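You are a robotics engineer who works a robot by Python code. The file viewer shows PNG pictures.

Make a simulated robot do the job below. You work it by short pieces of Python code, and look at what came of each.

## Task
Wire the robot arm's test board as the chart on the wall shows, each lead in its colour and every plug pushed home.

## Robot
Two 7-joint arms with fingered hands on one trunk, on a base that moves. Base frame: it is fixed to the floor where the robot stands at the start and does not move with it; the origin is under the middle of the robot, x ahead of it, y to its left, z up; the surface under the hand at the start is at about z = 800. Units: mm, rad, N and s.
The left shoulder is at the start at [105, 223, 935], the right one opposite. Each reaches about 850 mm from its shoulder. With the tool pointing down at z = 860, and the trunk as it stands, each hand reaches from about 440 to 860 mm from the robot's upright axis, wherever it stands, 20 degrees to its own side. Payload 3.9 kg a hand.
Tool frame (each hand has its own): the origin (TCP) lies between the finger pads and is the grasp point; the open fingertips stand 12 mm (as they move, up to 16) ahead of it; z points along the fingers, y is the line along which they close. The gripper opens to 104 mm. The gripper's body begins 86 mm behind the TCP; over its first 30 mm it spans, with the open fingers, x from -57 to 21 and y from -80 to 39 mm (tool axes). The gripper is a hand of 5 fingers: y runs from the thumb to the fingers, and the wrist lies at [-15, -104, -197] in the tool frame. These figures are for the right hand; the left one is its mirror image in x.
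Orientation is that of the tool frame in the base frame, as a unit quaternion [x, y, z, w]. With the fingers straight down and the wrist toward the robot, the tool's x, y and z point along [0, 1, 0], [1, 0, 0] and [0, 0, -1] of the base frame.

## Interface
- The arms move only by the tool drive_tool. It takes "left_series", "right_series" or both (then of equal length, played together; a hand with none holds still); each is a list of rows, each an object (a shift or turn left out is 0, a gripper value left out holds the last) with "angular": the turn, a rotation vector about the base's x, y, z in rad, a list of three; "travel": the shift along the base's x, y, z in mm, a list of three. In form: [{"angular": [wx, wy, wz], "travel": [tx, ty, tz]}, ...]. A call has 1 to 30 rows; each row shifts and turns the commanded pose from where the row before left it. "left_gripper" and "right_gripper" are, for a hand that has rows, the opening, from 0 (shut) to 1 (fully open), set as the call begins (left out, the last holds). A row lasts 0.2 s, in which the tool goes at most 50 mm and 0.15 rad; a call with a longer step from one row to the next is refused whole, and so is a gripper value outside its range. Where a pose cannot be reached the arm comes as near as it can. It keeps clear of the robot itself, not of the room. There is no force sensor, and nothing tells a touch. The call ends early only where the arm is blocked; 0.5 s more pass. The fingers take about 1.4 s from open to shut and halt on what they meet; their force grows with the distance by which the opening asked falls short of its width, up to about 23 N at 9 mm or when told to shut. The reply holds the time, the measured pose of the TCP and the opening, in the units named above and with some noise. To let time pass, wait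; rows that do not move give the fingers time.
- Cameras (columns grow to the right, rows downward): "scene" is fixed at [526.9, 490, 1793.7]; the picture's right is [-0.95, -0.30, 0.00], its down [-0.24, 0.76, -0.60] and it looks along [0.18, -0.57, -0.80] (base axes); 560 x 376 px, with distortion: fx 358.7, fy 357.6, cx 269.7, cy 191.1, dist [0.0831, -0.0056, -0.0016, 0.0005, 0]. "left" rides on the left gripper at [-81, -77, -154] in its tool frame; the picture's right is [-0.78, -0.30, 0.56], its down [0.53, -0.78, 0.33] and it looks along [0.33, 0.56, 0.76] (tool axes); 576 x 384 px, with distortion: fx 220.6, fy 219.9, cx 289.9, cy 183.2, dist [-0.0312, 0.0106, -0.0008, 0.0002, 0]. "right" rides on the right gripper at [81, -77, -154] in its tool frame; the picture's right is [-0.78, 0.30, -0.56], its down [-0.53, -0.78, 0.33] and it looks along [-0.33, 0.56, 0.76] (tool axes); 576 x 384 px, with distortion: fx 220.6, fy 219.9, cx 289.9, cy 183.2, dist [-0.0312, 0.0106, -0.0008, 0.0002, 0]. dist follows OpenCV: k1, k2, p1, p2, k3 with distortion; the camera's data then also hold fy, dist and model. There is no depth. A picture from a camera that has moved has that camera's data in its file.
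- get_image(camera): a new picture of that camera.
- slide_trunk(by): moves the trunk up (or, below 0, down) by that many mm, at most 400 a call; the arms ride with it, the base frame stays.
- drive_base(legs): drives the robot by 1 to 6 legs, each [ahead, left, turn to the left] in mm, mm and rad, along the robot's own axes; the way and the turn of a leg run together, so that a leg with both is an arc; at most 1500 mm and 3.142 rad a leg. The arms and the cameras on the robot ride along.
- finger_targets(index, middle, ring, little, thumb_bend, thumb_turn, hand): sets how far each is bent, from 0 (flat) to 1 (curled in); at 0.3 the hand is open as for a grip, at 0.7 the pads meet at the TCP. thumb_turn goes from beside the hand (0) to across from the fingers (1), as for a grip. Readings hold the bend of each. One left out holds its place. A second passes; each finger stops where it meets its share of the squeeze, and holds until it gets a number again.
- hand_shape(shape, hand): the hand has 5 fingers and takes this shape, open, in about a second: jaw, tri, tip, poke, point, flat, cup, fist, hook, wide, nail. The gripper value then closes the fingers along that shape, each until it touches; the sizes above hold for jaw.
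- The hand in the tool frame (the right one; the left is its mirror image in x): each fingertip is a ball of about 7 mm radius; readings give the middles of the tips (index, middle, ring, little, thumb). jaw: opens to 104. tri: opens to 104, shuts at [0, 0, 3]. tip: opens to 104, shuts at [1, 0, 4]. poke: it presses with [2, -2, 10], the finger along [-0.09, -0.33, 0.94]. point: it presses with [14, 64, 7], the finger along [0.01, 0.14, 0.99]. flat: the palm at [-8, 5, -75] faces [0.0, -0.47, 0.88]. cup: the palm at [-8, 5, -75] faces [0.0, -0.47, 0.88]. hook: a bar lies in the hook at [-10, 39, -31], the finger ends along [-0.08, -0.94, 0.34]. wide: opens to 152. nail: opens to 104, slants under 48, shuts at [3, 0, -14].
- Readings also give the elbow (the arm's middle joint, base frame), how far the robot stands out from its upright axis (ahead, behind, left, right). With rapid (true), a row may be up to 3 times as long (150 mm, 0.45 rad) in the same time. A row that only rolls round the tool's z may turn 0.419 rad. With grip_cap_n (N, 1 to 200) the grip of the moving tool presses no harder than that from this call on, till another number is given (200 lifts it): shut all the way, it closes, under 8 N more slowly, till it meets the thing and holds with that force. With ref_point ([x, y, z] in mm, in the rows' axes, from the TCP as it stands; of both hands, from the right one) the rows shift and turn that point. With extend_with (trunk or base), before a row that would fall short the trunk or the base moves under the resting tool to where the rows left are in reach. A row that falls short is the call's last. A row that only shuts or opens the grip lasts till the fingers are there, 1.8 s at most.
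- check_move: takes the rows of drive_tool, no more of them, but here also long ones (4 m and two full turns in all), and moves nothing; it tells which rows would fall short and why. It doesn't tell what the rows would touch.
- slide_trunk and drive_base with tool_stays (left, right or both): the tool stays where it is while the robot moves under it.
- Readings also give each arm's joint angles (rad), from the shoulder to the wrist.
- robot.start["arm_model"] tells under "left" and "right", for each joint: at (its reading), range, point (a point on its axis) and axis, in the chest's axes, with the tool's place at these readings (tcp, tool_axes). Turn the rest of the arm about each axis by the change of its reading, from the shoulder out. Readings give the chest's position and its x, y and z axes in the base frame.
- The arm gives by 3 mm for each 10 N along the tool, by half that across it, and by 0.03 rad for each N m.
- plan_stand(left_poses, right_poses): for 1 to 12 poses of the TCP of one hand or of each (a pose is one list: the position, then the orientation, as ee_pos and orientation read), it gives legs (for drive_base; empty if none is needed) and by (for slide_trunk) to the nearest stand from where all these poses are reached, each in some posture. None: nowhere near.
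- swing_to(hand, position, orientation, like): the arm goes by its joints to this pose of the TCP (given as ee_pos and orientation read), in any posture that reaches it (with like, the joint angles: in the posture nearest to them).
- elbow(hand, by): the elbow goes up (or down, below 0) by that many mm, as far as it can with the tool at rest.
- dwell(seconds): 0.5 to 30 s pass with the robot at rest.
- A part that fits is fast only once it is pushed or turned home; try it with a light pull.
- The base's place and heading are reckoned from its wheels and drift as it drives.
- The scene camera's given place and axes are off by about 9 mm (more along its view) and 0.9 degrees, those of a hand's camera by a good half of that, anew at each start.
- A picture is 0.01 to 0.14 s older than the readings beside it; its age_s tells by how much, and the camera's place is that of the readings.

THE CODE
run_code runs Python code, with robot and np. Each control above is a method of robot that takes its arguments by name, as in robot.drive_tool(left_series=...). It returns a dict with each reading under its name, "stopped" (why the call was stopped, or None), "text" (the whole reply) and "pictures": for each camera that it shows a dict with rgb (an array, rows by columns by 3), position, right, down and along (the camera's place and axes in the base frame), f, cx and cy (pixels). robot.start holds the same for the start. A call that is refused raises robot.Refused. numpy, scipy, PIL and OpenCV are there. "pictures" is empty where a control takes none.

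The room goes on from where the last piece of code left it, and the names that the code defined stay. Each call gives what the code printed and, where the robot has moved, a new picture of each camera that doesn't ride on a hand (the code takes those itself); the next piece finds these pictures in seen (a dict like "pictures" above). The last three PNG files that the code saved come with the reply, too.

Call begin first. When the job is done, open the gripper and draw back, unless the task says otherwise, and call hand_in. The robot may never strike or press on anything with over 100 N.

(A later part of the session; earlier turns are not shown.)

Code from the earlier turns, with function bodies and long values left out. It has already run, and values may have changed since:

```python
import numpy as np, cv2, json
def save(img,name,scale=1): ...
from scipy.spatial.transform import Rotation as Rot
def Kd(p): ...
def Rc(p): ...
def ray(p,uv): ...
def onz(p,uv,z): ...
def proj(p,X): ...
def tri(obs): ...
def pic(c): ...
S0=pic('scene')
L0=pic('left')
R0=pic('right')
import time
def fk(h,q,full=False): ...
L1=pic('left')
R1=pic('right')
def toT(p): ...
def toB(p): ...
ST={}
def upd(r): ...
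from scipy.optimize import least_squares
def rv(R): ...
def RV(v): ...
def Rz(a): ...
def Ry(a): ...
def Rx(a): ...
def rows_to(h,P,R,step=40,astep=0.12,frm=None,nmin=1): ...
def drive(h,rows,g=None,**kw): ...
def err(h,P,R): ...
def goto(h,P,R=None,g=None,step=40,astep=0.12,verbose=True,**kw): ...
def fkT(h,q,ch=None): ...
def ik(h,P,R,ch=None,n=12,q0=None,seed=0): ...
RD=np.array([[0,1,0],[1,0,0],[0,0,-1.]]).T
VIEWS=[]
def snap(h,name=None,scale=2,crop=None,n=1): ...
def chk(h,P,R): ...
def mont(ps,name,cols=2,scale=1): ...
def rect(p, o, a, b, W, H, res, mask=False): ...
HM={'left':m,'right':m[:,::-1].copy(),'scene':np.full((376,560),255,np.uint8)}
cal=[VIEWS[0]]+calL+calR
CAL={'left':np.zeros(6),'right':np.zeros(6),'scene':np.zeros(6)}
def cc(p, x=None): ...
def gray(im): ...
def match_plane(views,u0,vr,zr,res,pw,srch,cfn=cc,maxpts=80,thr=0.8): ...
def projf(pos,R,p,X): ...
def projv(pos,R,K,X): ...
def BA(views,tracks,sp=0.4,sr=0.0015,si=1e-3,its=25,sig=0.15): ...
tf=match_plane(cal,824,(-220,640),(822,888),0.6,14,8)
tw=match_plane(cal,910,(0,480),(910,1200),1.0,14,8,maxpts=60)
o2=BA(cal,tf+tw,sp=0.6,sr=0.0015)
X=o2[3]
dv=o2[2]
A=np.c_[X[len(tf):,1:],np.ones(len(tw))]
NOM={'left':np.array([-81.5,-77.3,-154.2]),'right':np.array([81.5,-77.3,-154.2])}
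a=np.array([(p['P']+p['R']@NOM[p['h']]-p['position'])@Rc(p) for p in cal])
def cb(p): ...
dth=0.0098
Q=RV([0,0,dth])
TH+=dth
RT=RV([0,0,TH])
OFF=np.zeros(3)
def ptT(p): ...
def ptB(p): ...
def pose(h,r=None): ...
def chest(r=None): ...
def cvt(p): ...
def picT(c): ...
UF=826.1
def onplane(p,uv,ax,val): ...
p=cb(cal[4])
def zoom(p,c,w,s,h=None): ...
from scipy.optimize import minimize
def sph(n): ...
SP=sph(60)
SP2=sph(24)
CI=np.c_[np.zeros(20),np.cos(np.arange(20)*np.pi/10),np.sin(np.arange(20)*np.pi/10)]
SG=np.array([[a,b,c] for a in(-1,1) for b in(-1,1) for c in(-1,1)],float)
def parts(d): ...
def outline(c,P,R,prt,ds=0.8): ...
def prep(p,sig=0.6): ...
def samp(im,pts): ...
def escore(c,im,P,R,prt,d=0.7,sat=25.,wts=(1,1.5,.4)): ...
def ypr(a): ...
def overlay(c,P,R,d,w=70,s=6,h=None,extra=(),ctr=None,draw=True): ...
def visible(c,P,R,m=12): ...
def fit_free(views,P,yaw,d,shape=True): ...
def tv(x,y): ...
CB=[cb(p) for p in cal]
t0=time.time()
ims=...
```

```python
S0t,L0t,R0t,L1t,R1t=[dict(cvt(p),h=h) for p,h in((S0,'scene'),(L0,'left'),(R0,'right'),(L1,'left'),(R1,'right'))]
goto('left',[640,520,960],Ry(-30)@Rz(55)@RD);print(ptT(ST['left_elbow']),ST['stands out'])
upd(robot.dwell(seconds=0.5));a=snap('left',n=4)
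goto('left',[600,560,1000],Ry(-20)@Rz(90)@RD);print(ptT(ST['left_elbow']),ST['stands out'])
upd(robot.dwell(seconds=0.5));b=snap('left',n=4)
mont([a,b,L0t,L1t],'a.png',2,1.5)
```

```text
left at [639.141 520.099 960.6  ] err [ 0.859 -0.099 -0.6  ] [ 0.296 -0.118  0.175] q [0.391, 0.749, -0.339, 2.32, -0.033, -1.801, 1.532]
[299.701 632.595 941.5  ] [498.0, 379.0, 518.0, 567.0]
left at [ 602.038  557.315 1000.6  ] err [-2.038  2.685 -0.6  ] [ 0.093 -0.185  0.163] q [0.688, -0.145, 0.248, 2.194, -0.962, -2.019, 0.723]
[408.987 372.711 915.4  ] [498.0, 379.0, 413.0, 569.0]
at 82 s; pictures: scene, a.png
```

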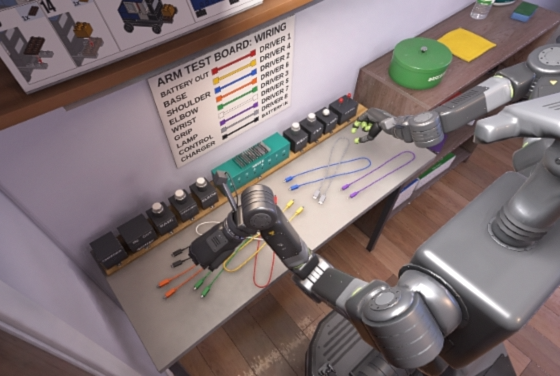

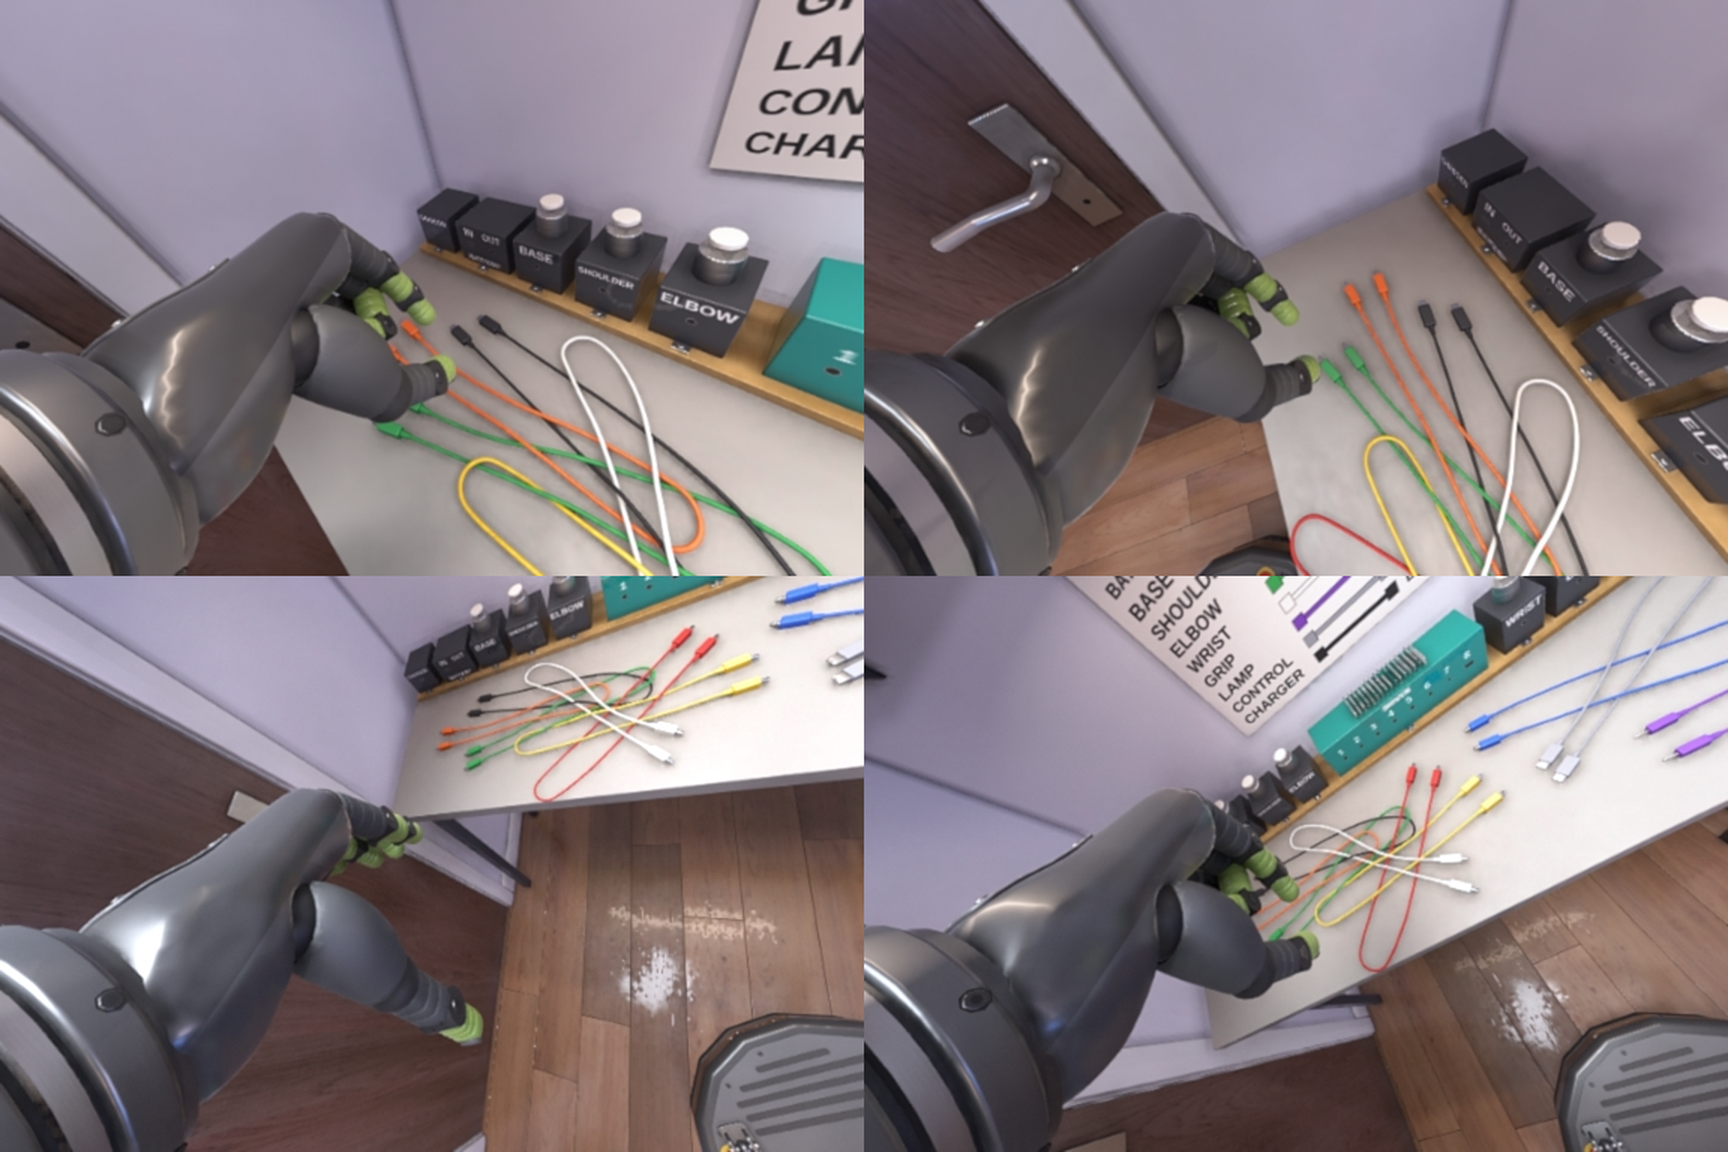

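```python
A_,B_=cc(a),cc(b)
print('plate top',tri([(B_,((1007-864)/1.5,103/1.5)),(cc(L0t),(236/1.5,(791-576)/1.5))]))
print('keyhole',tri([(B_,((1087-864)/1.5,202/1.5)),(A_,(23/1.5,345/1.5))]))
for v in(760,780,800): print('handle tip',onplane(B_,((936-864)/1.5,245/1.5),1,v),onplane(B_,((1035-864)/1.5,200/1.5),1,v))
for v in(820,840): print('root',onplane(B_,((1045-864)/1.5,166/1.5),1,v))
for u in (930,940): print(onplane(A_,(385/1.5,20/1.5),0,u),onplane(A_,(430/1.5,160/1.5),0,u),onplane(B_,((1505-864)/1.5,20/1.5),0,u),onplane(B_,((1488-864)/1.5,110/1.5),0,u))
mont([rect(c,[UF,800,900],[0,-1,0],[0,0,-1],1600,400,0.25) for c in(A_,B_,CB[3])],'a.png',1)
```

```text
plate top (array([ 437.259,  831.888, 1076.953]), [array([0.2, 0.3]), array([-0.2, -0.1])])
keyhole (array([417.851, 828.211, 964.532]), [array([0.4, 0. ]), array([-0.7,  0.1])])
handle tip [ 324.833  760.    1028.871] [ 425.958  760.    1027.462]
handle tip [ 303.224  780.    1018.723] [ 411.587  780.    1017.213]
handle tip [ 281.615  800.    1008.575] [ 397.217  800.    1006.965]
root [ 421.892  820.    1022.825]
root [ 409.822  840.    1014.115]
[ 930.     848.454 1091.527] [930.    834.143 893.455] [930.    832.188 954.205] [930.    826.473 846.911]
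[ 940.     861.221 1091.165] [940.    846.495 887.357] [940.    843.782 947.068] [940.    837.878 836.236]
at 82 s; pictures: a.png
```

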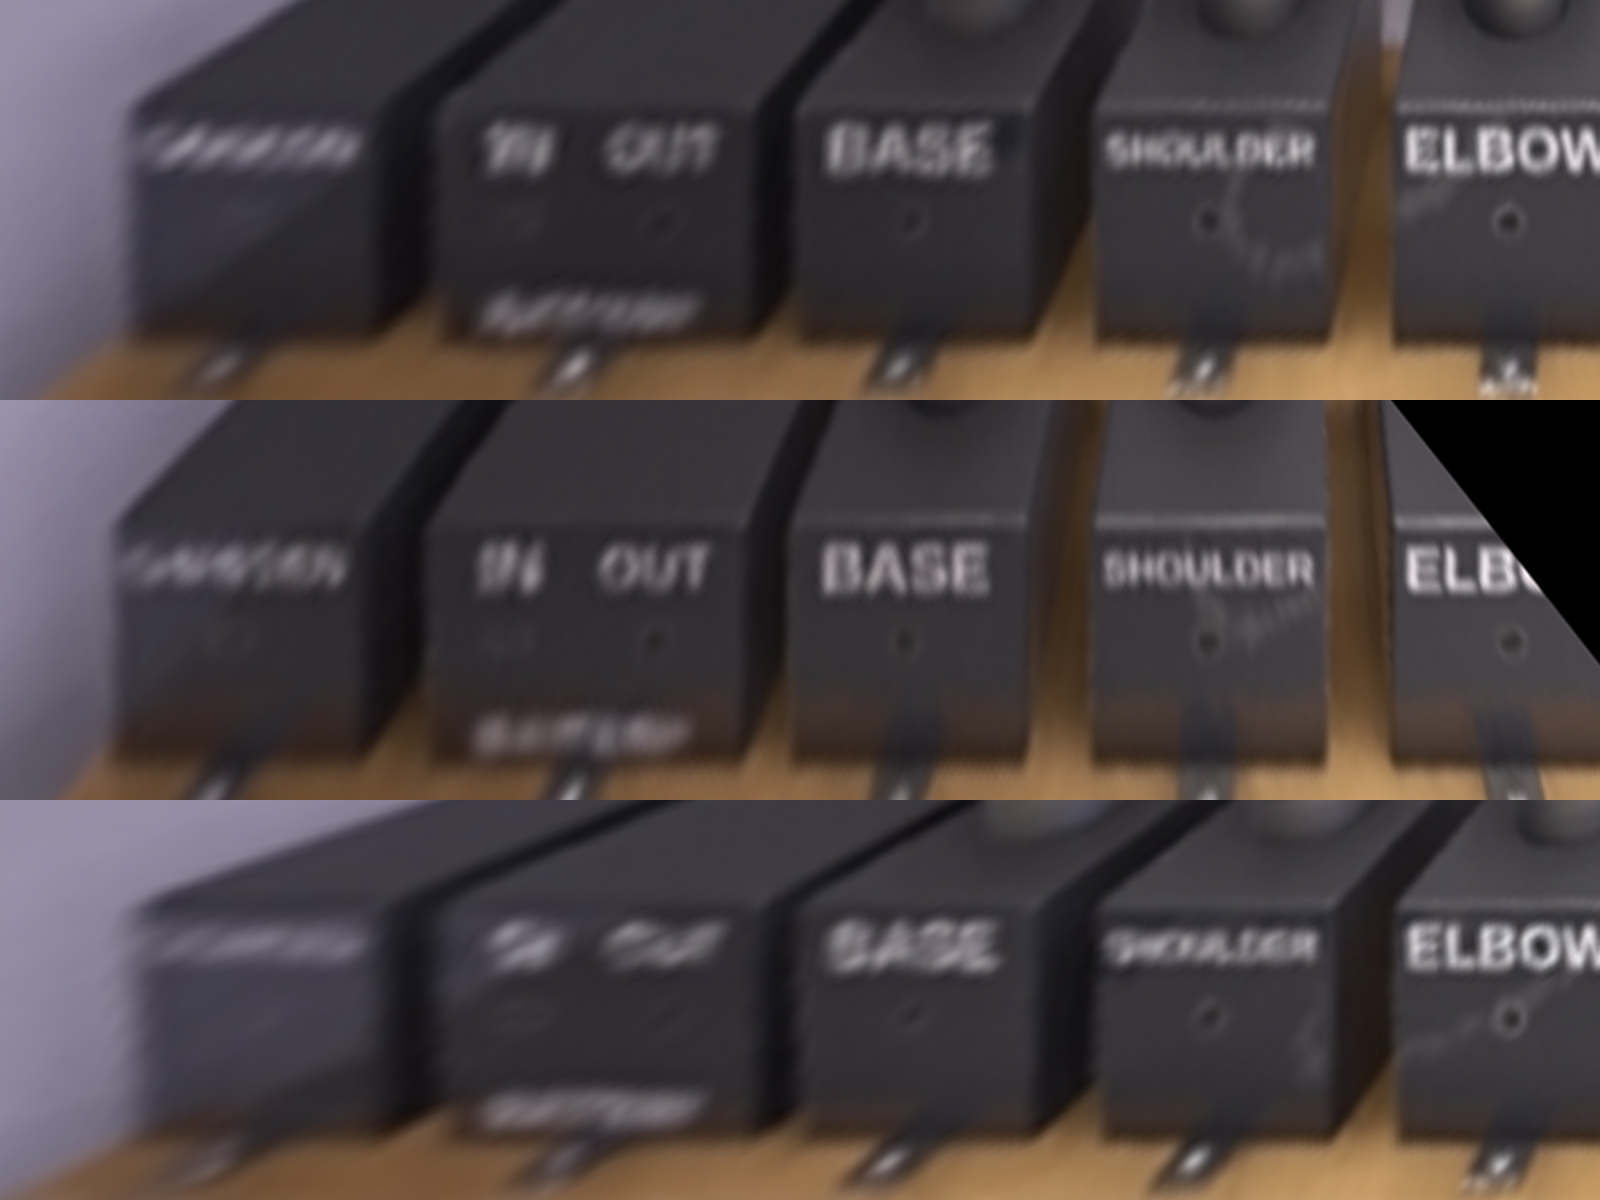

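```python
calL2=[a,b]
for P,R in [([680,620,930],Ry(-35)@Rz(75)@RD),([715,690,890],Ry(-42)@Rz(65)@RD),([730,740,890],Ry(-42)@Rz(62)@RD),([700,700,880],Ry(-25)@Rz(55)@RD)]:
    goto('left',P,R); upd(robot.dwell(seconds=0.5)); calL2.append(snap('left',n=6)); print(ptT(ST['left_elbow']),ST['stands out'])
    if ptT(ST['left_elbow'])[1]>650: break
mont(calL2[2:],'a.png',2,1.5)
```

```text
left at [678.595 621.263 930.3  ] err [ 1.405 -1.263 -0.3  ] [-0.105  0.175 -0.309] q [0.356, 0.18, 0.257, 2.044, -0.346, -1.506, 1.126]
[313.099 476.85  860.2  ] [520.0, 379.0, 478.0, 568.0]
left at [714.969 689.567 889.7  ] err [0.031 0.433 0.3  ] [ 0.04  -0.097  0.205] q [0.253, 0.312, 0.351, 1.803, -0.126, -1.021, 1.093]
[279.477 518.287 864.9  ] [559.0, 379.0, 551.0, 568.0]
left at [729.503 739.283 890.6  ] err [ 0.497  0.717 -0.6  ] [ 0.023 -0.237  0.059] q [0.295, 0.424, 0.375, 1.646, -0.007, -0.915, 1.019]
[290.539 554.433 881.6  ] [574.0, 379.0, 602.0, 567.0]
left at [700.122 700.281 880.9  ] err [-0.122 -0.281 -0.9  ] [-0.276  0.082  0.163] q [0.283, 0.51, 0.253, 1.772, 0.04, -1.239, 0.902]
[286.64 578.13 888.2 ] [546.0, 380.0, 566.0, 568.0]
at 89 s; pictures: scene, a.png
```

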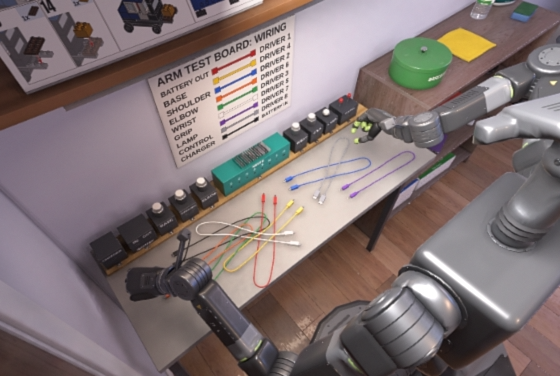

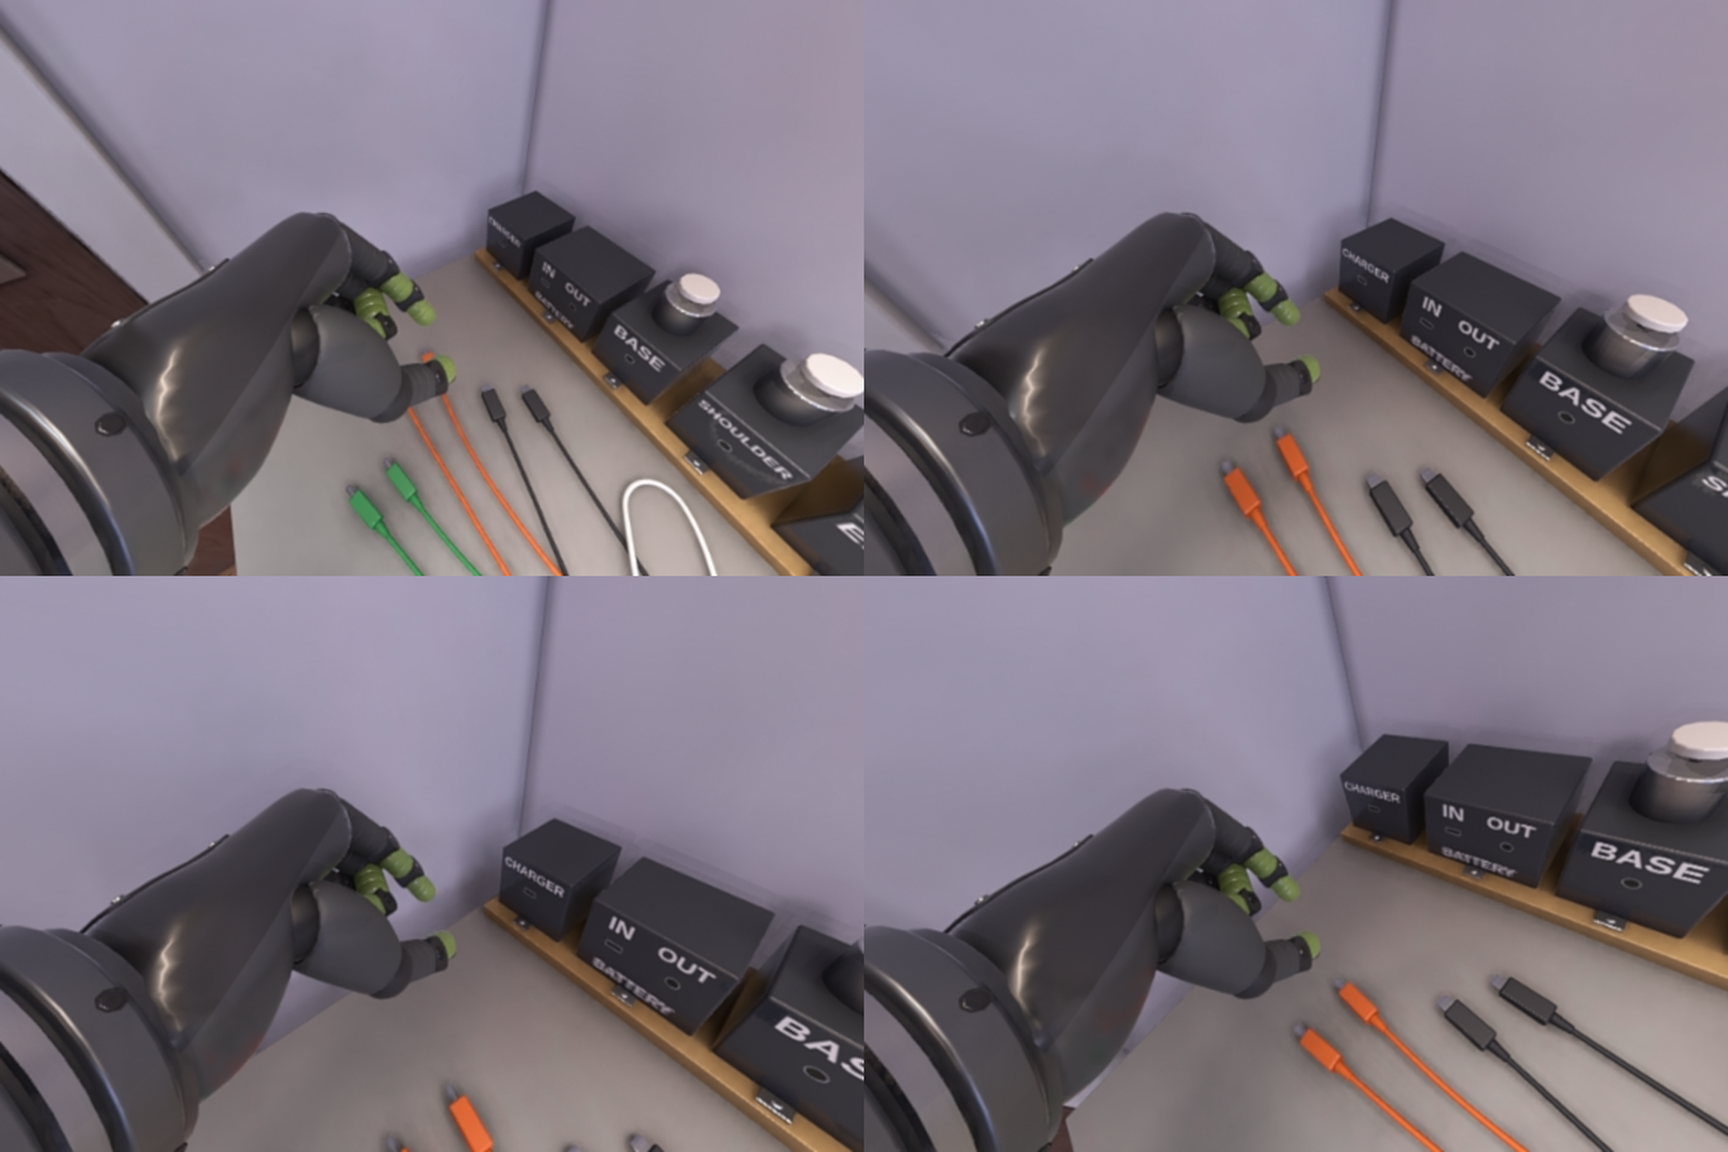

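```python
goto('left',[640,560,980],Ry(-25)@Rz(50)@RD)
def quatB(R): return list(map(float,Rot.from_matrix(RT@R).as_quat()))
def swing(h,P,R,like=None):
    kw={} if like is None else dict(like=list(map(float,like)))
    r=upd(robot.swing_to(hand=h,position=list(map(float,ptB(P))),orientation=quatB(R),**kw))
    print(h,'swung',pose(h)[0],err(h,P,R),r[h+'_joint angles'],'elbow',ptT(r[h+'_elbow']));return r
R=Ry(-25)@Rz(-40)@RD;P=np.array([640,-110,1030])
s=ik('right',P,R,n=8,q0=[0.4,0.75,-0.3,2.3,0,-1.8,1.5])
for x in s: print(x)
try: swing('right',P,R,[0.6,0.75,-0.4,2.3,0.1,-1.8,1.3])
except robot.Refused as e: print(e)
```

```text
left at [638.48  559.231 977.8  ] err [1.52  0.769 2.2  ] [ 0.192  0.126 -0.105] q [0.353, 0.429, 0.072, 2.288, -0.077, -1.77, 0.922]
(np.float64(0.1639555647399349), array([-0.675,  2.196,  0.612,  2.349, -2.422,  1.353, -0.835]), array([ 339.519, -291.705, 1301.756]))
(np.float64(0.16394454087577914), array([ 1.478,  1.161, -1.378,  2.349, -2.581,  1.686, -1.274]), array([ 342.156, -325.451, 1144.871]))
(np.float64(0.16394182761218845), array([ 1.075,  1.08 , -0.913,  2.349, -2.678,  1.787, -1.456]), array([ 345.066, -314.347, 1085.266]))
(np.float64(0.16361008021134849), array([-0.636,  2.232,  0.558,  2.35 ,  0.726, -1.323,  2.342]), array([ 339.765, -284.909, 1313.418]))
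(np.float64(0.09327271194867337), array([ 0.715,  0.815, -0.442,  2.349,  0.248, -1.914,  1.336]), array([ 352.24 , -265.474,  991.757]))
(np.float64(0.06319051891521887), array([ 0.556,  0.045,  0.062,  2.35 ,  2.799,  1.871, -2.696]), array([372.812, -48.979, 885.708]))
right swung [ 640.541 -109.459 1029.2  ] (array([-0.541, -0.541,  0.8  ]), array([ 0.009, -0.02 , -0.302])) [1.234, 1.133, -1.107, 2.356, 0.504, -1.74, 1.772] elbow [ 344.044 -321.777 1114.8  ]
at 96 s; pictures: scene
```

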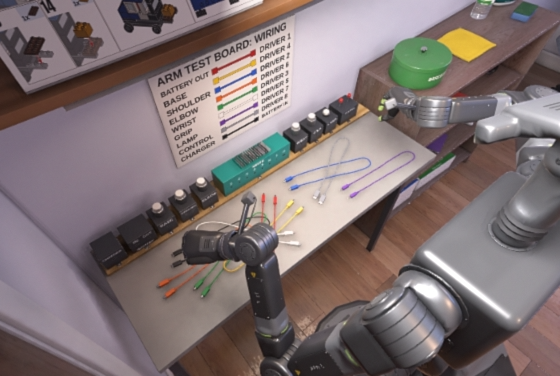

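```python
calR2=[]
for P,R in [([700,-180,900],Ry(-40)@Rz(-60)@RD),([720,-250,890],Ry(-40)@Rz(-55)@RD),([700,-220,890],Ry(-25)@Rz(-40)@RD),([700,-20,890],Ry(-30)@Rz(-35)@RD)]:
    goto('right',P,R); upd(robot.dwell(seconds=0.5)); calR2.append(snap('right',n=6)); print(ptT(ST['right_elbow']),ST['stands out'])
for P,R in [([700,560,890],Ry(-35)@Rz(50)@RD),([700,470,890],Ry(-35)@Rz(45)@RD)]:
    goto('left',P,R); upd(robot.dwell(seconds=0.5)); calL2.append(snap('left',n=6)); print(ptT(ST['left_elbow']),ST['stands out'])
mont(calR2+calL2[-2:],'a.png',3,1)
cal2=cal+calL2+calR2
for p in cal2: p.pop('dv',None)
tf=match_plane(cal2,UF,(-260,790),(818,888),0.5,16,10,maxpts=120); tw=match_plane(cal2,930,(0,480),(910,1200),1.0,14,8,maxpts=60)
o2=BA(cal2,tf+tw,sp=0.7,sr=0.0012,its=12);X=o2[3];dv=o2[2]
print(X[:len(tf)][np.argsort(X[:len(tf),1])][::3,:2].T)
```

```text
right at [ 698.869 -179.396  901.2  ] err [ 1.131 -0.604 -1.2  ] [-0.207 -0.139  0.344] q [0.887, 1.11, -1.218, 2.039, 0.009, -1.461, 2.335]
[ 320.557 -318.911 1061.3  ] [546.0, 379.0, 431.0, 582.0]
right at [ 720.171 -252.566  890.5  ] err [-0.171  2.566 -0.5  ] [ 0.107 -0.119 -0.392] q [0.852, 1.225, -1.199, 1.874, -0.019, -1.138, 2.29]
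[ 291.543 -333.286 1081.5  ] [569.0, 379.0, 431.0, 597.0]
right at [ 700.863 -219.695  890.3  ] err [-0.863 -0.305 -0.3  ] [-0.093 -0.029  0.157] q [0.955, 1.246, -1.223, 1.95, 0.237, -1.129, 1.848]
[ 293.14  -337.484 1093.7  ] [555.0, 379.0, 431.0, 600.0]
right at [701.439 -18.023 889.3  ] err [-1.439 -1.977  0.7  ] [ 0.308 -0.083 -0.107] q [1.0, 0.78, -1.347, 2.054, -0.024, -1.613, 1.913]
[ 399.23  -249.713 1022.9  ] [555.0, 380.0, 432.0, 509.0]
left at [698.473 559.86  890.8  ] err [ 1.527  0.14  -0.8  ] [ 0.007 -0.01  -0.035] q [0.18, 0.335, 0.026, 2.037, -0.264, -1.216, 1.115]
[260.42  524.437 858.4  ] [554.0, 380.0, 427.0, 509.0]
left at [700.737 470.589 889.7  ] err [-0.737 -0.589  0.3  ] [-0.399  0.047  0.148] q [0.202, 0.22, -0.176, 2.066, -0.466, -1.265, 1.127]
[267.45  482.358 849.5  ] [554.0, 379.0, 351.0, 509.0]
median px 0.04685617171865699 90% 0.11864288213021684 dv rms [0.419 0.457 0.626 0.498 0.669 0.786]
[[ 4.235  0.643  0.996  4.383  1.617 -1.431]
 [-2.176 -3.291 -8.388 -3.015 10.253  0.427]]
[[-0. -0. -0.  0.  0.]
 [-0. -0. -0. -0.  0.]]
[[ 826.639  825.84   825.739  825.547  825.391  825.232  825.25   824.801  825.303  825.358  825.317  825.269  825.562  826.207  825.834  825.833
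   826.207  826.172  826.123  826.107  826.236]
 [-226.627 -134.866  -98.896  -47.504  -29.454   47.936  116.315  148.089  208.13   221.132  243.697  275.55   339.35   400.032  444.281  501.168
   558.697  588.473  642.05   714.993  753.372]]
at 106 s; pictures: scene, a.png
```

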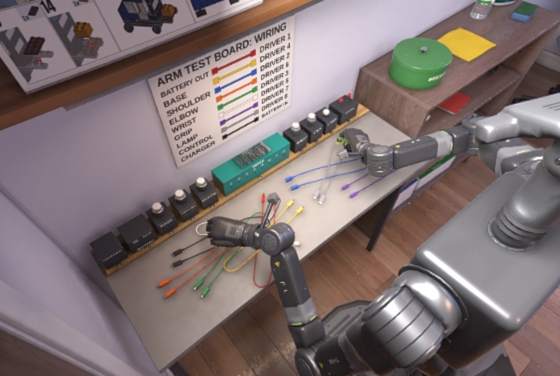

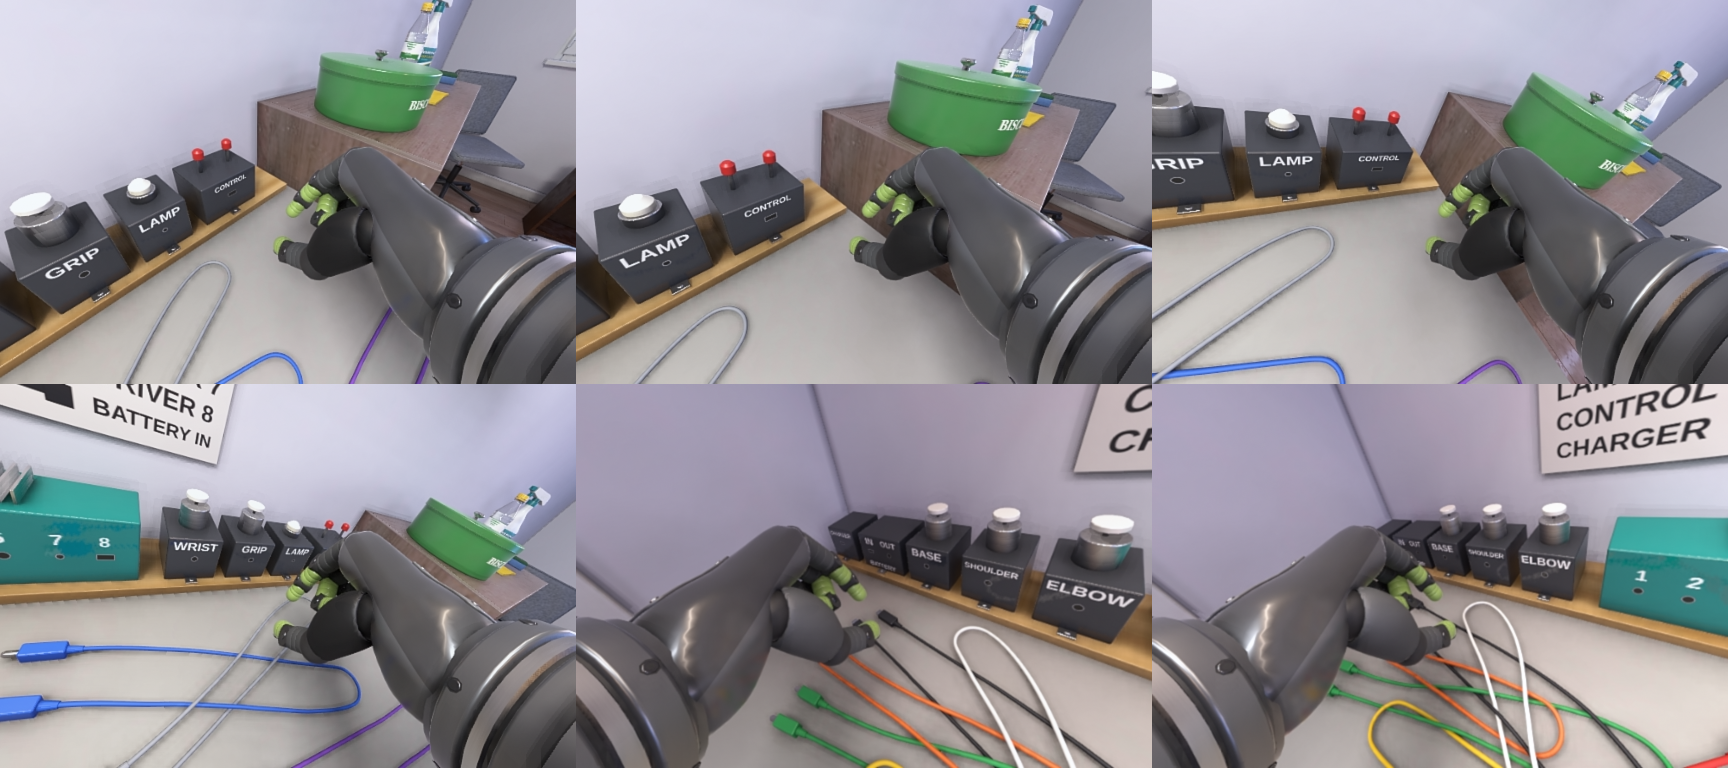

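```python
CAL['left'],CAL['right']=o2[0]
for p,d in zip(cal2,dv): p['dv']=d
CB=[cb(p) for p in cal2]
UF=825.6;UW=float(np.median(X[len(tf):,0]));print(UW)
def mosaic(cams,u0,v1,z1,W,H,res,pw=4):
    acc=np.zeros((H,W,3));ws=np.zeros((H,W))+1e-30
    vv,zz=np.meshgrid(v1-np.arange(W)*res,z1-np.arange(H)*res)
    for c in cams:
        im,m=rect(c,[u0,v1,z1],[0,-1,0],[0,0,-1],W,H,res,True)
        du=u0-c['position'][0];D=np.sqrt(du**2+(vv-c['position'][1])**2+(zz-c['position'][2])**2)
        dep=du*c['along'][0]+(vv-c['position'][1])*c['along'][1]+(zz-c['position'][2])*c['along'][2]
        w=(100*du/np.maximum(dep,20)/D)**pw*np.clip(cv2.distanceTransform(m,cv2.DIST_L2,3)*res/15,0,1)**2
        acc+=im*w[...,None];ws+=w
    return np.clip(acc/ws[...,None],0,255).astype(np.uint8)
MF=dict(u=UF,v1=800,z1=895,res=0.25,im=mosaic(CB,UF,800,895,4280,340,0.25,5))
MW=dict(u=UW,v1=490,z1=1200,res=0.8,im=mosaic(CB,UW,490,1200,640,380,0.8))
def findhole(v,kind):
    r=MF['res'];g=gray(MF['im']);x=int((800-v)/r);y=int((895-845)/r);yy,xx=np.mgrid[-40:41,-40:41]*r
    d={'b':np.hypot(xx,yy)-3,'a':np.hypot(xx,yy)-2,'usb':np.maximum(abs(xx)-6.2,abs(yy)-2.5),'c':np.maximum(abs(xx)-4.3,abs(yy)-1.4)}[kind]
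    T=cv2.GaussianBlur((np.where(d<0,-1.,np.where(d<.8,1.2,0))).astype(np.float32),(0,0),2)
    m=28 if kind in 'ba' else 40;T=T[40-m:41+m,40-m:41+m]
    c=cv2.matchTemplate(g[y-m-12:y+m+13,x-m-20:x+m+21],T,cv2.TM_CCOEFF_NORMED);c=cv2.resize(c,None,fx=5,fy=5,interpolation=cv2.INTER_CUBIC);_,mx,_,(i,j)=cv2.minMaxLoc(c)
    return np.array([UF,800-(x-20+(i-2)/5)*r,895-(y-12+(j-2)/5)*r]),mx
G0=dict(CHG=(740,'c'),IN=(671,'c'),OUT=(636,'b'),BASE=(573,'b'),SHOULDER=(498,'b'),ELBOW=(423,'b'),WRIST=(34,'b'),GRIP=(-41,'b'),LAMP=(-116,'a'),CONTROL=(-212,'usb'))
for i in range(8): G0['D%d'%(i+1)]=(340-32*i,'b' if i<6 else ['a','usb'][i-6])
SOCK={}
im=MF['im'].copy()
for k,(v,kind) in G0.items():
    SOCK[k],mx=findhole(v,kind);print(k,SOCK[k],round(mx,2))
    cv2.circle(im,(int(round((800-SOCK[k][1])*4)),int(round((895-SOCK[k][2])*4))),1,(255,0,0),-1)
mont([im[:,:1500],im[:,1400:2900],im[:,2780:],cv2.resize(MW['im'],None,fx=.89,fy=.89)],'a.png',1)
```

```text
930.7037253519012
CHG [825.6 738.1 846.4] 0.36
IN [825.6 669.5 846.4] 0.53
OUT [825.6  633.75 846.4 ] 0.8
BASE [825.6 572.1 846.4] 0.83
SHOULDER [825.6  497.15 846.1 ] 0.69
ELBOW [825.6 422.4 846.1] 0.77
WRIST [825.6  33.4 845.6] 0.86
GRIP [825.6  -41.35 845.6 ] 0.84
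LAMP [ 825.6  -116.55  845.65] 0.8
CONTROL [ 825.6  -211.85  845.65] 0.87
D1 [825.6  339.6  845.85] 0.89
D2 [825.6  307.65 845.8 ] 0.91
D3 [825.6  275.7  845.65] 0.9
D4 [825.6  243.85 845.7 ] 0.91
D5 [825.6 211.9 845.6] 0.9
D6 [825.6  180.1  845.65] 0.91
D7 [825.6  148.15 845.45] 0.88
D8 [825.6  116.15 845.6 ] 0.83
at 106 s; pictures: a.png
```

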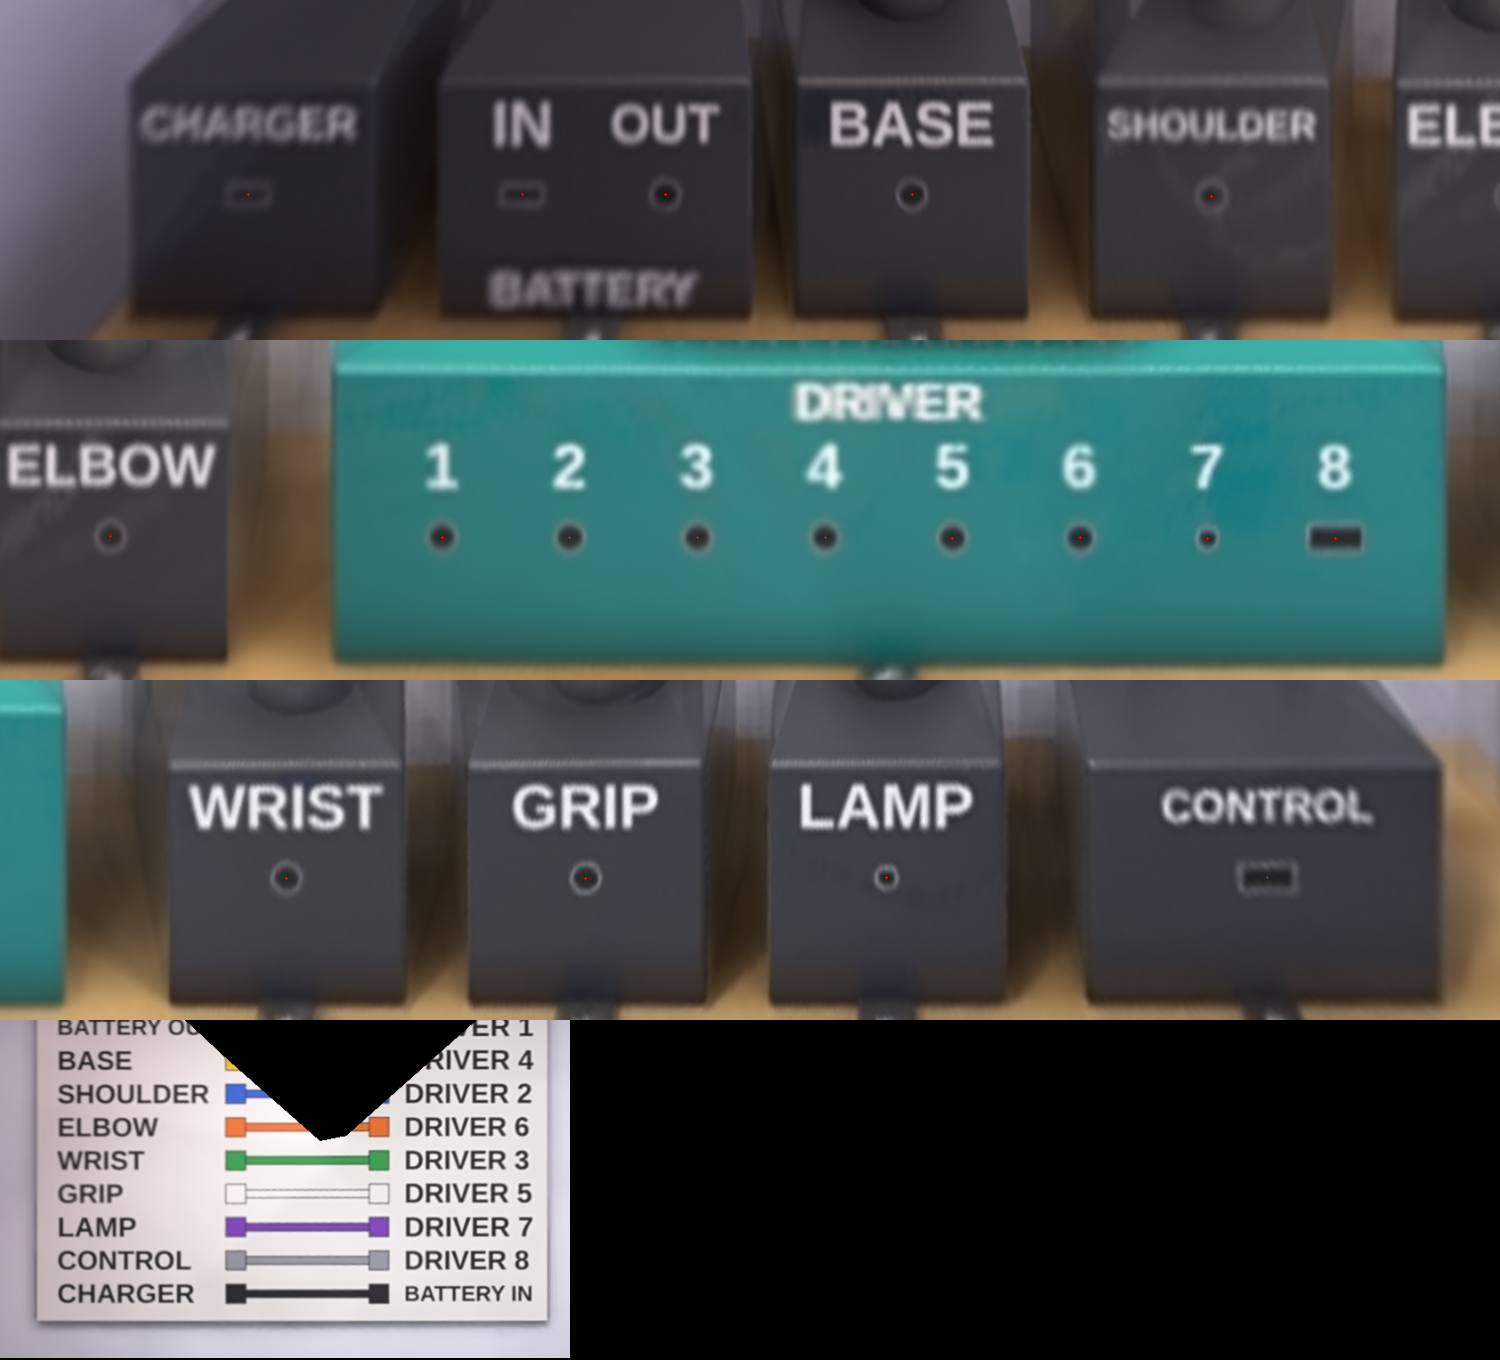

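```python
def mkpatches(M,pw,q,zmin=None,zmax=None,minstd=8):
    g=gray(M['im']);m=cv2.erode((M['im'].sum(2)>0).astype(np.uint8),np.ones((2*pw+9,2*pw+9),np.uint8),borderValue=0)
    zz=M['z1']-np.arange(g.shape[0])*M['res']
    if zmin is not None: m[(zz<zmin)|(zz>zmax)]=0
    pts=cv2.goodFeaturesToTrack(cv2.GaussianBlur(g,(0,0),2),400,q,pw,mask=m,blockSize=pw)[:,0].astype(int)
    return [(x,y) for x,y in pts if g[y-pw:y+pw+1,x-pw:x+pw+1].std()>minstd]
MF2=dict(MF);MF2['im']=cv2.resize(MF['im'],None,fx=.5,fy=.5,interpolation=cv2.INTER_AREA);MF2['res']=.5;MF2['v1']=800-.125;MF2['z1']=895-.125
MF2['pw']=15;MW['pw']=16
MF2['pts']=mkpatches(MF2,15,0.01,859,866)+[p for p in mkpatches(MF2,15,0.01,876,881) if 200<800-p[0]*.5<255]+[p for p in mkpatches(MF2,15,0.01,820,826) if 630<800-p[0]*.5<675]+[(int((800-s[1])*2),int((895-s[2])*2)) for k,s in SOCK.items() if k not in('CHG','IN')]
MW['pts']=[p for p in mkpatches(MW,16,0.02) if 40<p[0]<600 and p[1]<330]
print(len(MF2['pts']),len(MW['pts']))
def matches(c,srch=4.,thr=0.75):
    Xs=[];uv=[];Ws=[]
    for M in(MF2,MW):
        if M['u']-c['position'][0]<25: continue
        H,W=M['im'].shape[:2];res=M['res'];pw=M['pw'];s=int(srch/res)+1
        im,m=rect(c,[M['u'],M['v1']+s*res,M['z1']+s*res],[0,-1,0],[0,0,-1],W+2*s,H+2*s,res,True);g=gray(im);G=gray(M['im'])
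        for x,y in M['pts']:
            if not m[y+s-pw:y+s+pw+1,x+s-pw:x+s+pw+1].all(): continue
            X=np.array([M['u'],M['v1']-x*res,M['z1']-y*res]);d=X-c['position']
            if d[0]/np.linalg.norm(d)<0.22: continue
            cr=cv2.matchTemplate(g[y-pw:y+pw+2*s+1,x-pw:x+pw+2*s+1],G[y-pw:y+pw+1,x-pw:x+pw+1],cv2.TM_CCOEFF_NORMED);_,mx,_,(i,l)=cv2.minMaxLoc(cr)
            if mx<thr or i in(0,2*s) or l in(0,2*s): continue
            dx=0.5*(cr[l,i-1]-cr[l,i+1])/(cr[l,i-1]-2*cr[l,i]+cr[l,i+1]);dy=0.5*(cr[l-1,i]-cr[l+1,i])/(cr[l-1,i]-2*cr[l,i]+cr[l+1,i])
            Xs.append(X);uv.append(X+[0,-(i+dx-s)*res,-(l+dy-s)*res])
    if not Xs: return np.zeros((0,3)),np.zeros((0,2))
    return np.array(Xs),proj(c,np.array(uv))
def moved(c,t,w,ctr=None):
    q=dict(c);Rw=RV(w);ctr=c['position'] if ctr is None else ctr
    q['position']=Rw@(c['position']-ctr)+ctr+t;q['right'],q['down'],q['along']=(Rw@Rc(c)).T;return q
def localize(p,sp=0.7,sr=0.0012,srch=4,verbose=False):
    c=cc(p);X,uv=matches(c,srch)
    if len(X)<3:
        c['nm']=0;c['dt']=np.zeros(3)
        if verbose: print('no matches')
        return c
    def f(x):
        q=moved(c,x[:3],x[3:]/500);r=(projf(q['position'],Rc(q),q,X)-uv)/0.25
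        rn=np.linalg.norm(r,axis=1,keepdims=True)+1e-9;r=r/rn*np.sqrt(2*np.log1p(rn**2/2))
        return np.r_[r.ravel(),x[:3]/sp,x[3:]/500/sr]
    def f0(x):
        q=moved(c,x[:3],x[3:]/500);return np.r_[((projf(q['position'],Rc(q),q,X)-uv)/0.5).ravel(),x[:3]/sp,x[3:]/500/sr]
    o=least_squares(f0,np.zeros(6),loss='soft_l1');o=least_squares(f,o.x)
    q=moved(c,o.x[:3],o.x[3:]/500);e=np.linalg.norm(proj(q,X)-uv,axis=1);q['nm']=int((e<0.5).sum());q['dt']=o.x[:3];q['dw']=o.x[3:]/500
    if verbose: print(p['h'],'matches',len(X),q['nm'],'med',round(np.median(e),2),'dt',o.x[:3],'dw mrad',o.x[3:]*2)
    return q
for p in (cal2[2],cal2[12],calL2[3],calR2[1]): q=localize(p,verbose=True);print(q['position']-cb(p)['position'])
goto('right',[640,60,960],RD)
goto('left',[640,400,980],Rx(-20)@RD)
goto('left',[600,250,1000],Rx(-45)@RD,g=0.105)
a=snap('right',n=4);b=snap('left',n=4);print(ST['left_fingertips'],ST['left_width'],ptT(ST['left_elbow']))
mont([a,b],'a.png',1,2)
```

```text
72 116
left matches 49 49 med 0.06 dt [0.616 0.739 0.079] dw mrad [ 0.981  0.231 -0.135]
[ 0.017 -0.115  0.104]
right matches 45 45 med 0.05 dt [ 1.268 -0.067  0.621] dw mrad [ 0.814 -1.707 -0.434]
[-0.009 -0.076 -0.236]
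left matches 19 19 med 0.05 dt [-0.246  0.161  0.086] dw mrad [ 0.465  0.001 -0.251]
[ 0.023  0.054 -0.022]
right matches 11 10 med 0.02 dt [0.371 0.083 0.41 ] dw mrad [ 0.106 -0.411  0.003]
[ 0.015  0.021 -0.027]
right at [639.587  59.152 960.   ] err [0.413 0.848 0.   ] [-0.191  0.367 -0.025] q [1.323, 0.735, -1.246, 2.114, 0.813, -1.599, 1.248]
left at [639.777 399.6   982.   ] err [ 0.223  0.4   -2.   ] [-0.013 -0.219 -0.002] q [0.592, 0.473, -0.063, 2.119, 0.757, -1.808, 0.602]
left at [600.709 249.657 998.9  ] err [-0.709  0.343  1.1  ] [0.232 0.004 0.096] q [0.464, 0.222, -0.176, 2.281, 0.709, -1.635, 0.93]
[[-0.9, 11.5, 3.4], [7.8, -3.6, -46.6], [24.8, -7.0, -54.7], [37.0, -8.5, -61.0], [-0.1, -12.9, 2.8]] 9.6 [347.178 483.425 877.7  ]
at 111 s; pictures: scene, a.png
```

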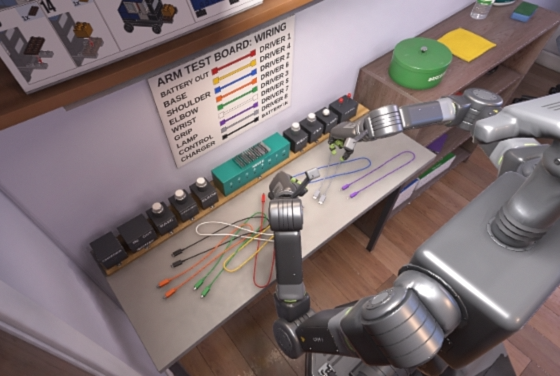

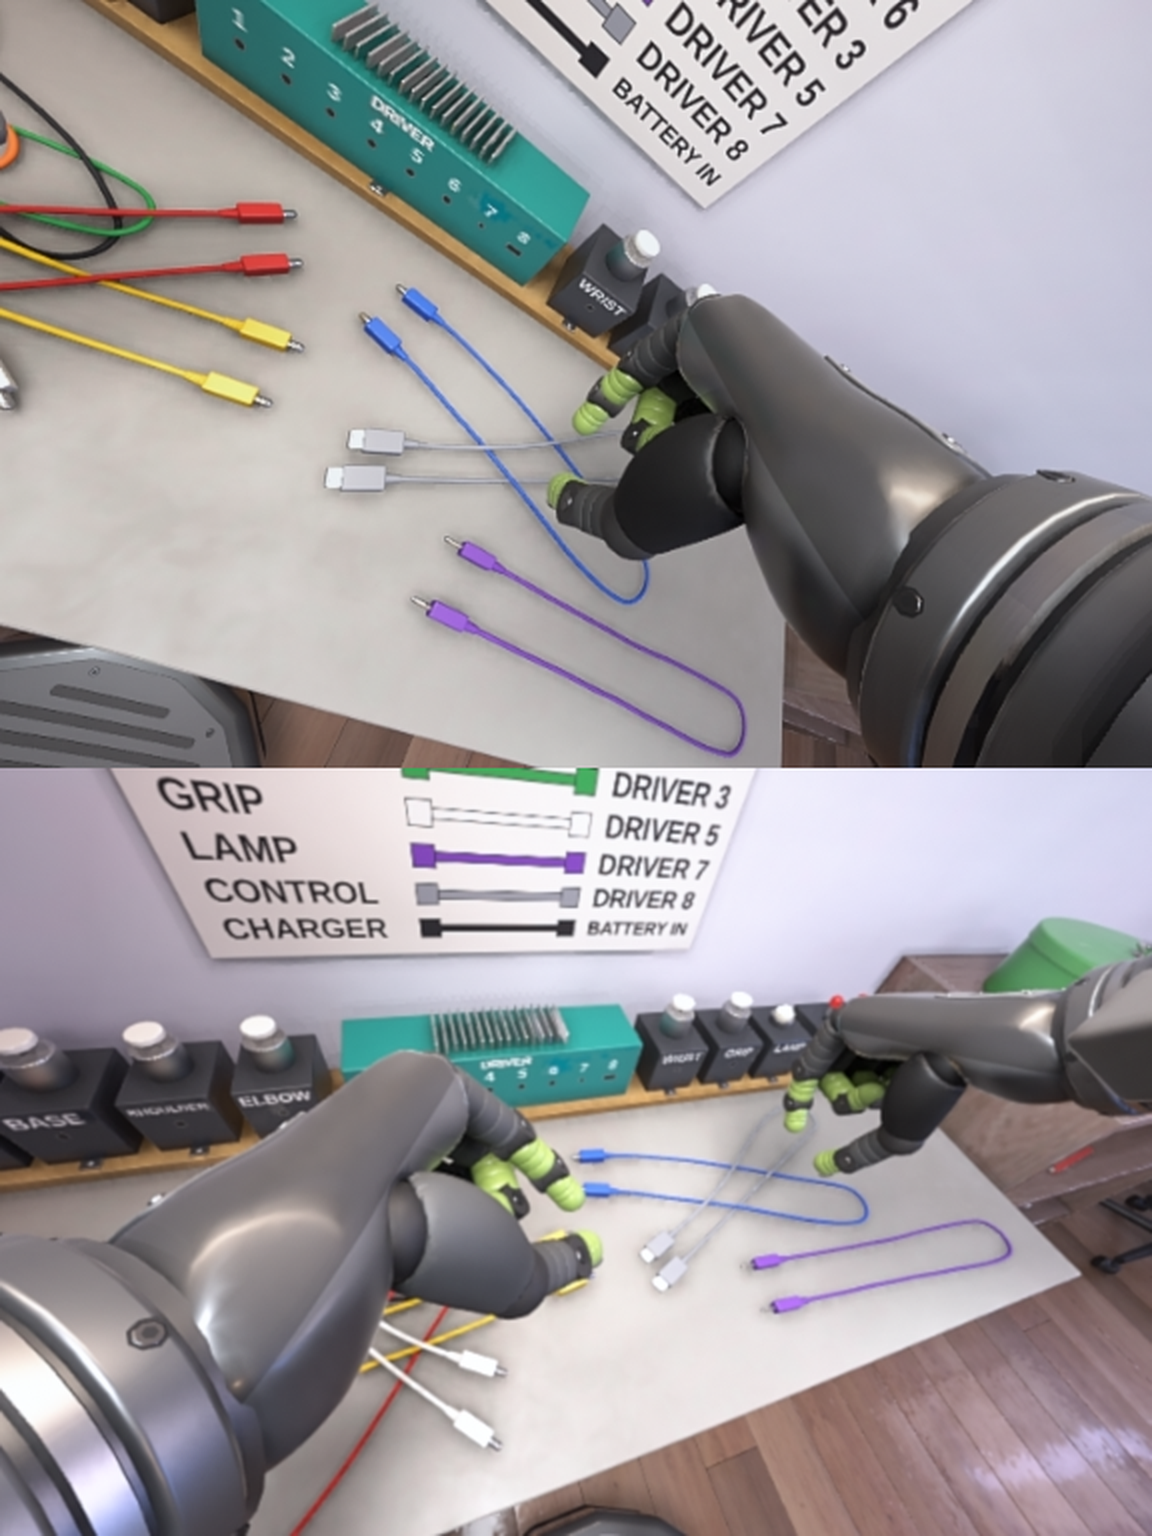

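```python
goto('right',[610,120,1010],Rz(25)@Rx(40)@RD,g=0.105)
a=snap('left',n=4);Pr,Rr=pose('right');print(ST['right_fingertips'],(a['position']-Pr)@Rr)
def toolrect(c,P,R,ax):
    if ax==0: return rect(c,P+R@[0,-90,-110],R[:,1],R[:,2],700,560,0.25)
    return rect(c,P+R@[-90,0,-110],R[:,0],R[:,2],700,560,0.25)
def grid(im):
    im=im.copy()
    for x in range(0,im.shape[1],40): cv2.line(im,(x,0),(x,im.shape[0]),(255,0,0) if x==360 else (0,200,255),1)
    for y in range(0,im.shape[0],40): cv2.line(im,(0,y),(im.shape[1],y),(255,0,0) if y==440 else (0,200,255),1)
    return im
i1=toolrect(cc(a),Pr,Rr,0)
goto('right',[640,110,1000],Rx(20)@Rz(-50)@RD)
b=snap('left',n=4);Pr,Rr=pose('right');print((b['position']-Pr)@Rr)
mont([cv2.addWeighted(i1,.7,grid(i1),.3,0),zoom(b,proj(b,Pr+[0,0,30])[0],175,4,140)[0]],'a.png',2)
```

```text
right at [ 610.51   118.629 1009.5  ] err [-0.51   1.371  0.5  ] [-0.071 -0.089 -0.152] q [1.103, 0.888, -0.956, 1.988, 1.527, -0.977, 0.74]
[[0.8, 12.1, 4.1], [-9.7, -4.2, -46.9], [-25.1, -7.3, -55.4], [-36.5, -8.7, -61.6], [-0.2, -12.2, 2.5]] [255.639  -1.517  10.551]
right at [ 638.954  111.683 1001.5  ] err [ 1.046 -1.683 -1.5  ] [ 0.255 -0.321 -0.006] q [1.536, 0.511, -1.314, 1.929, 1.138, -1.874, 2.232]
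[  62.074 -253.349  -89.153]
at 116 s; pictures: scene, a.png
```

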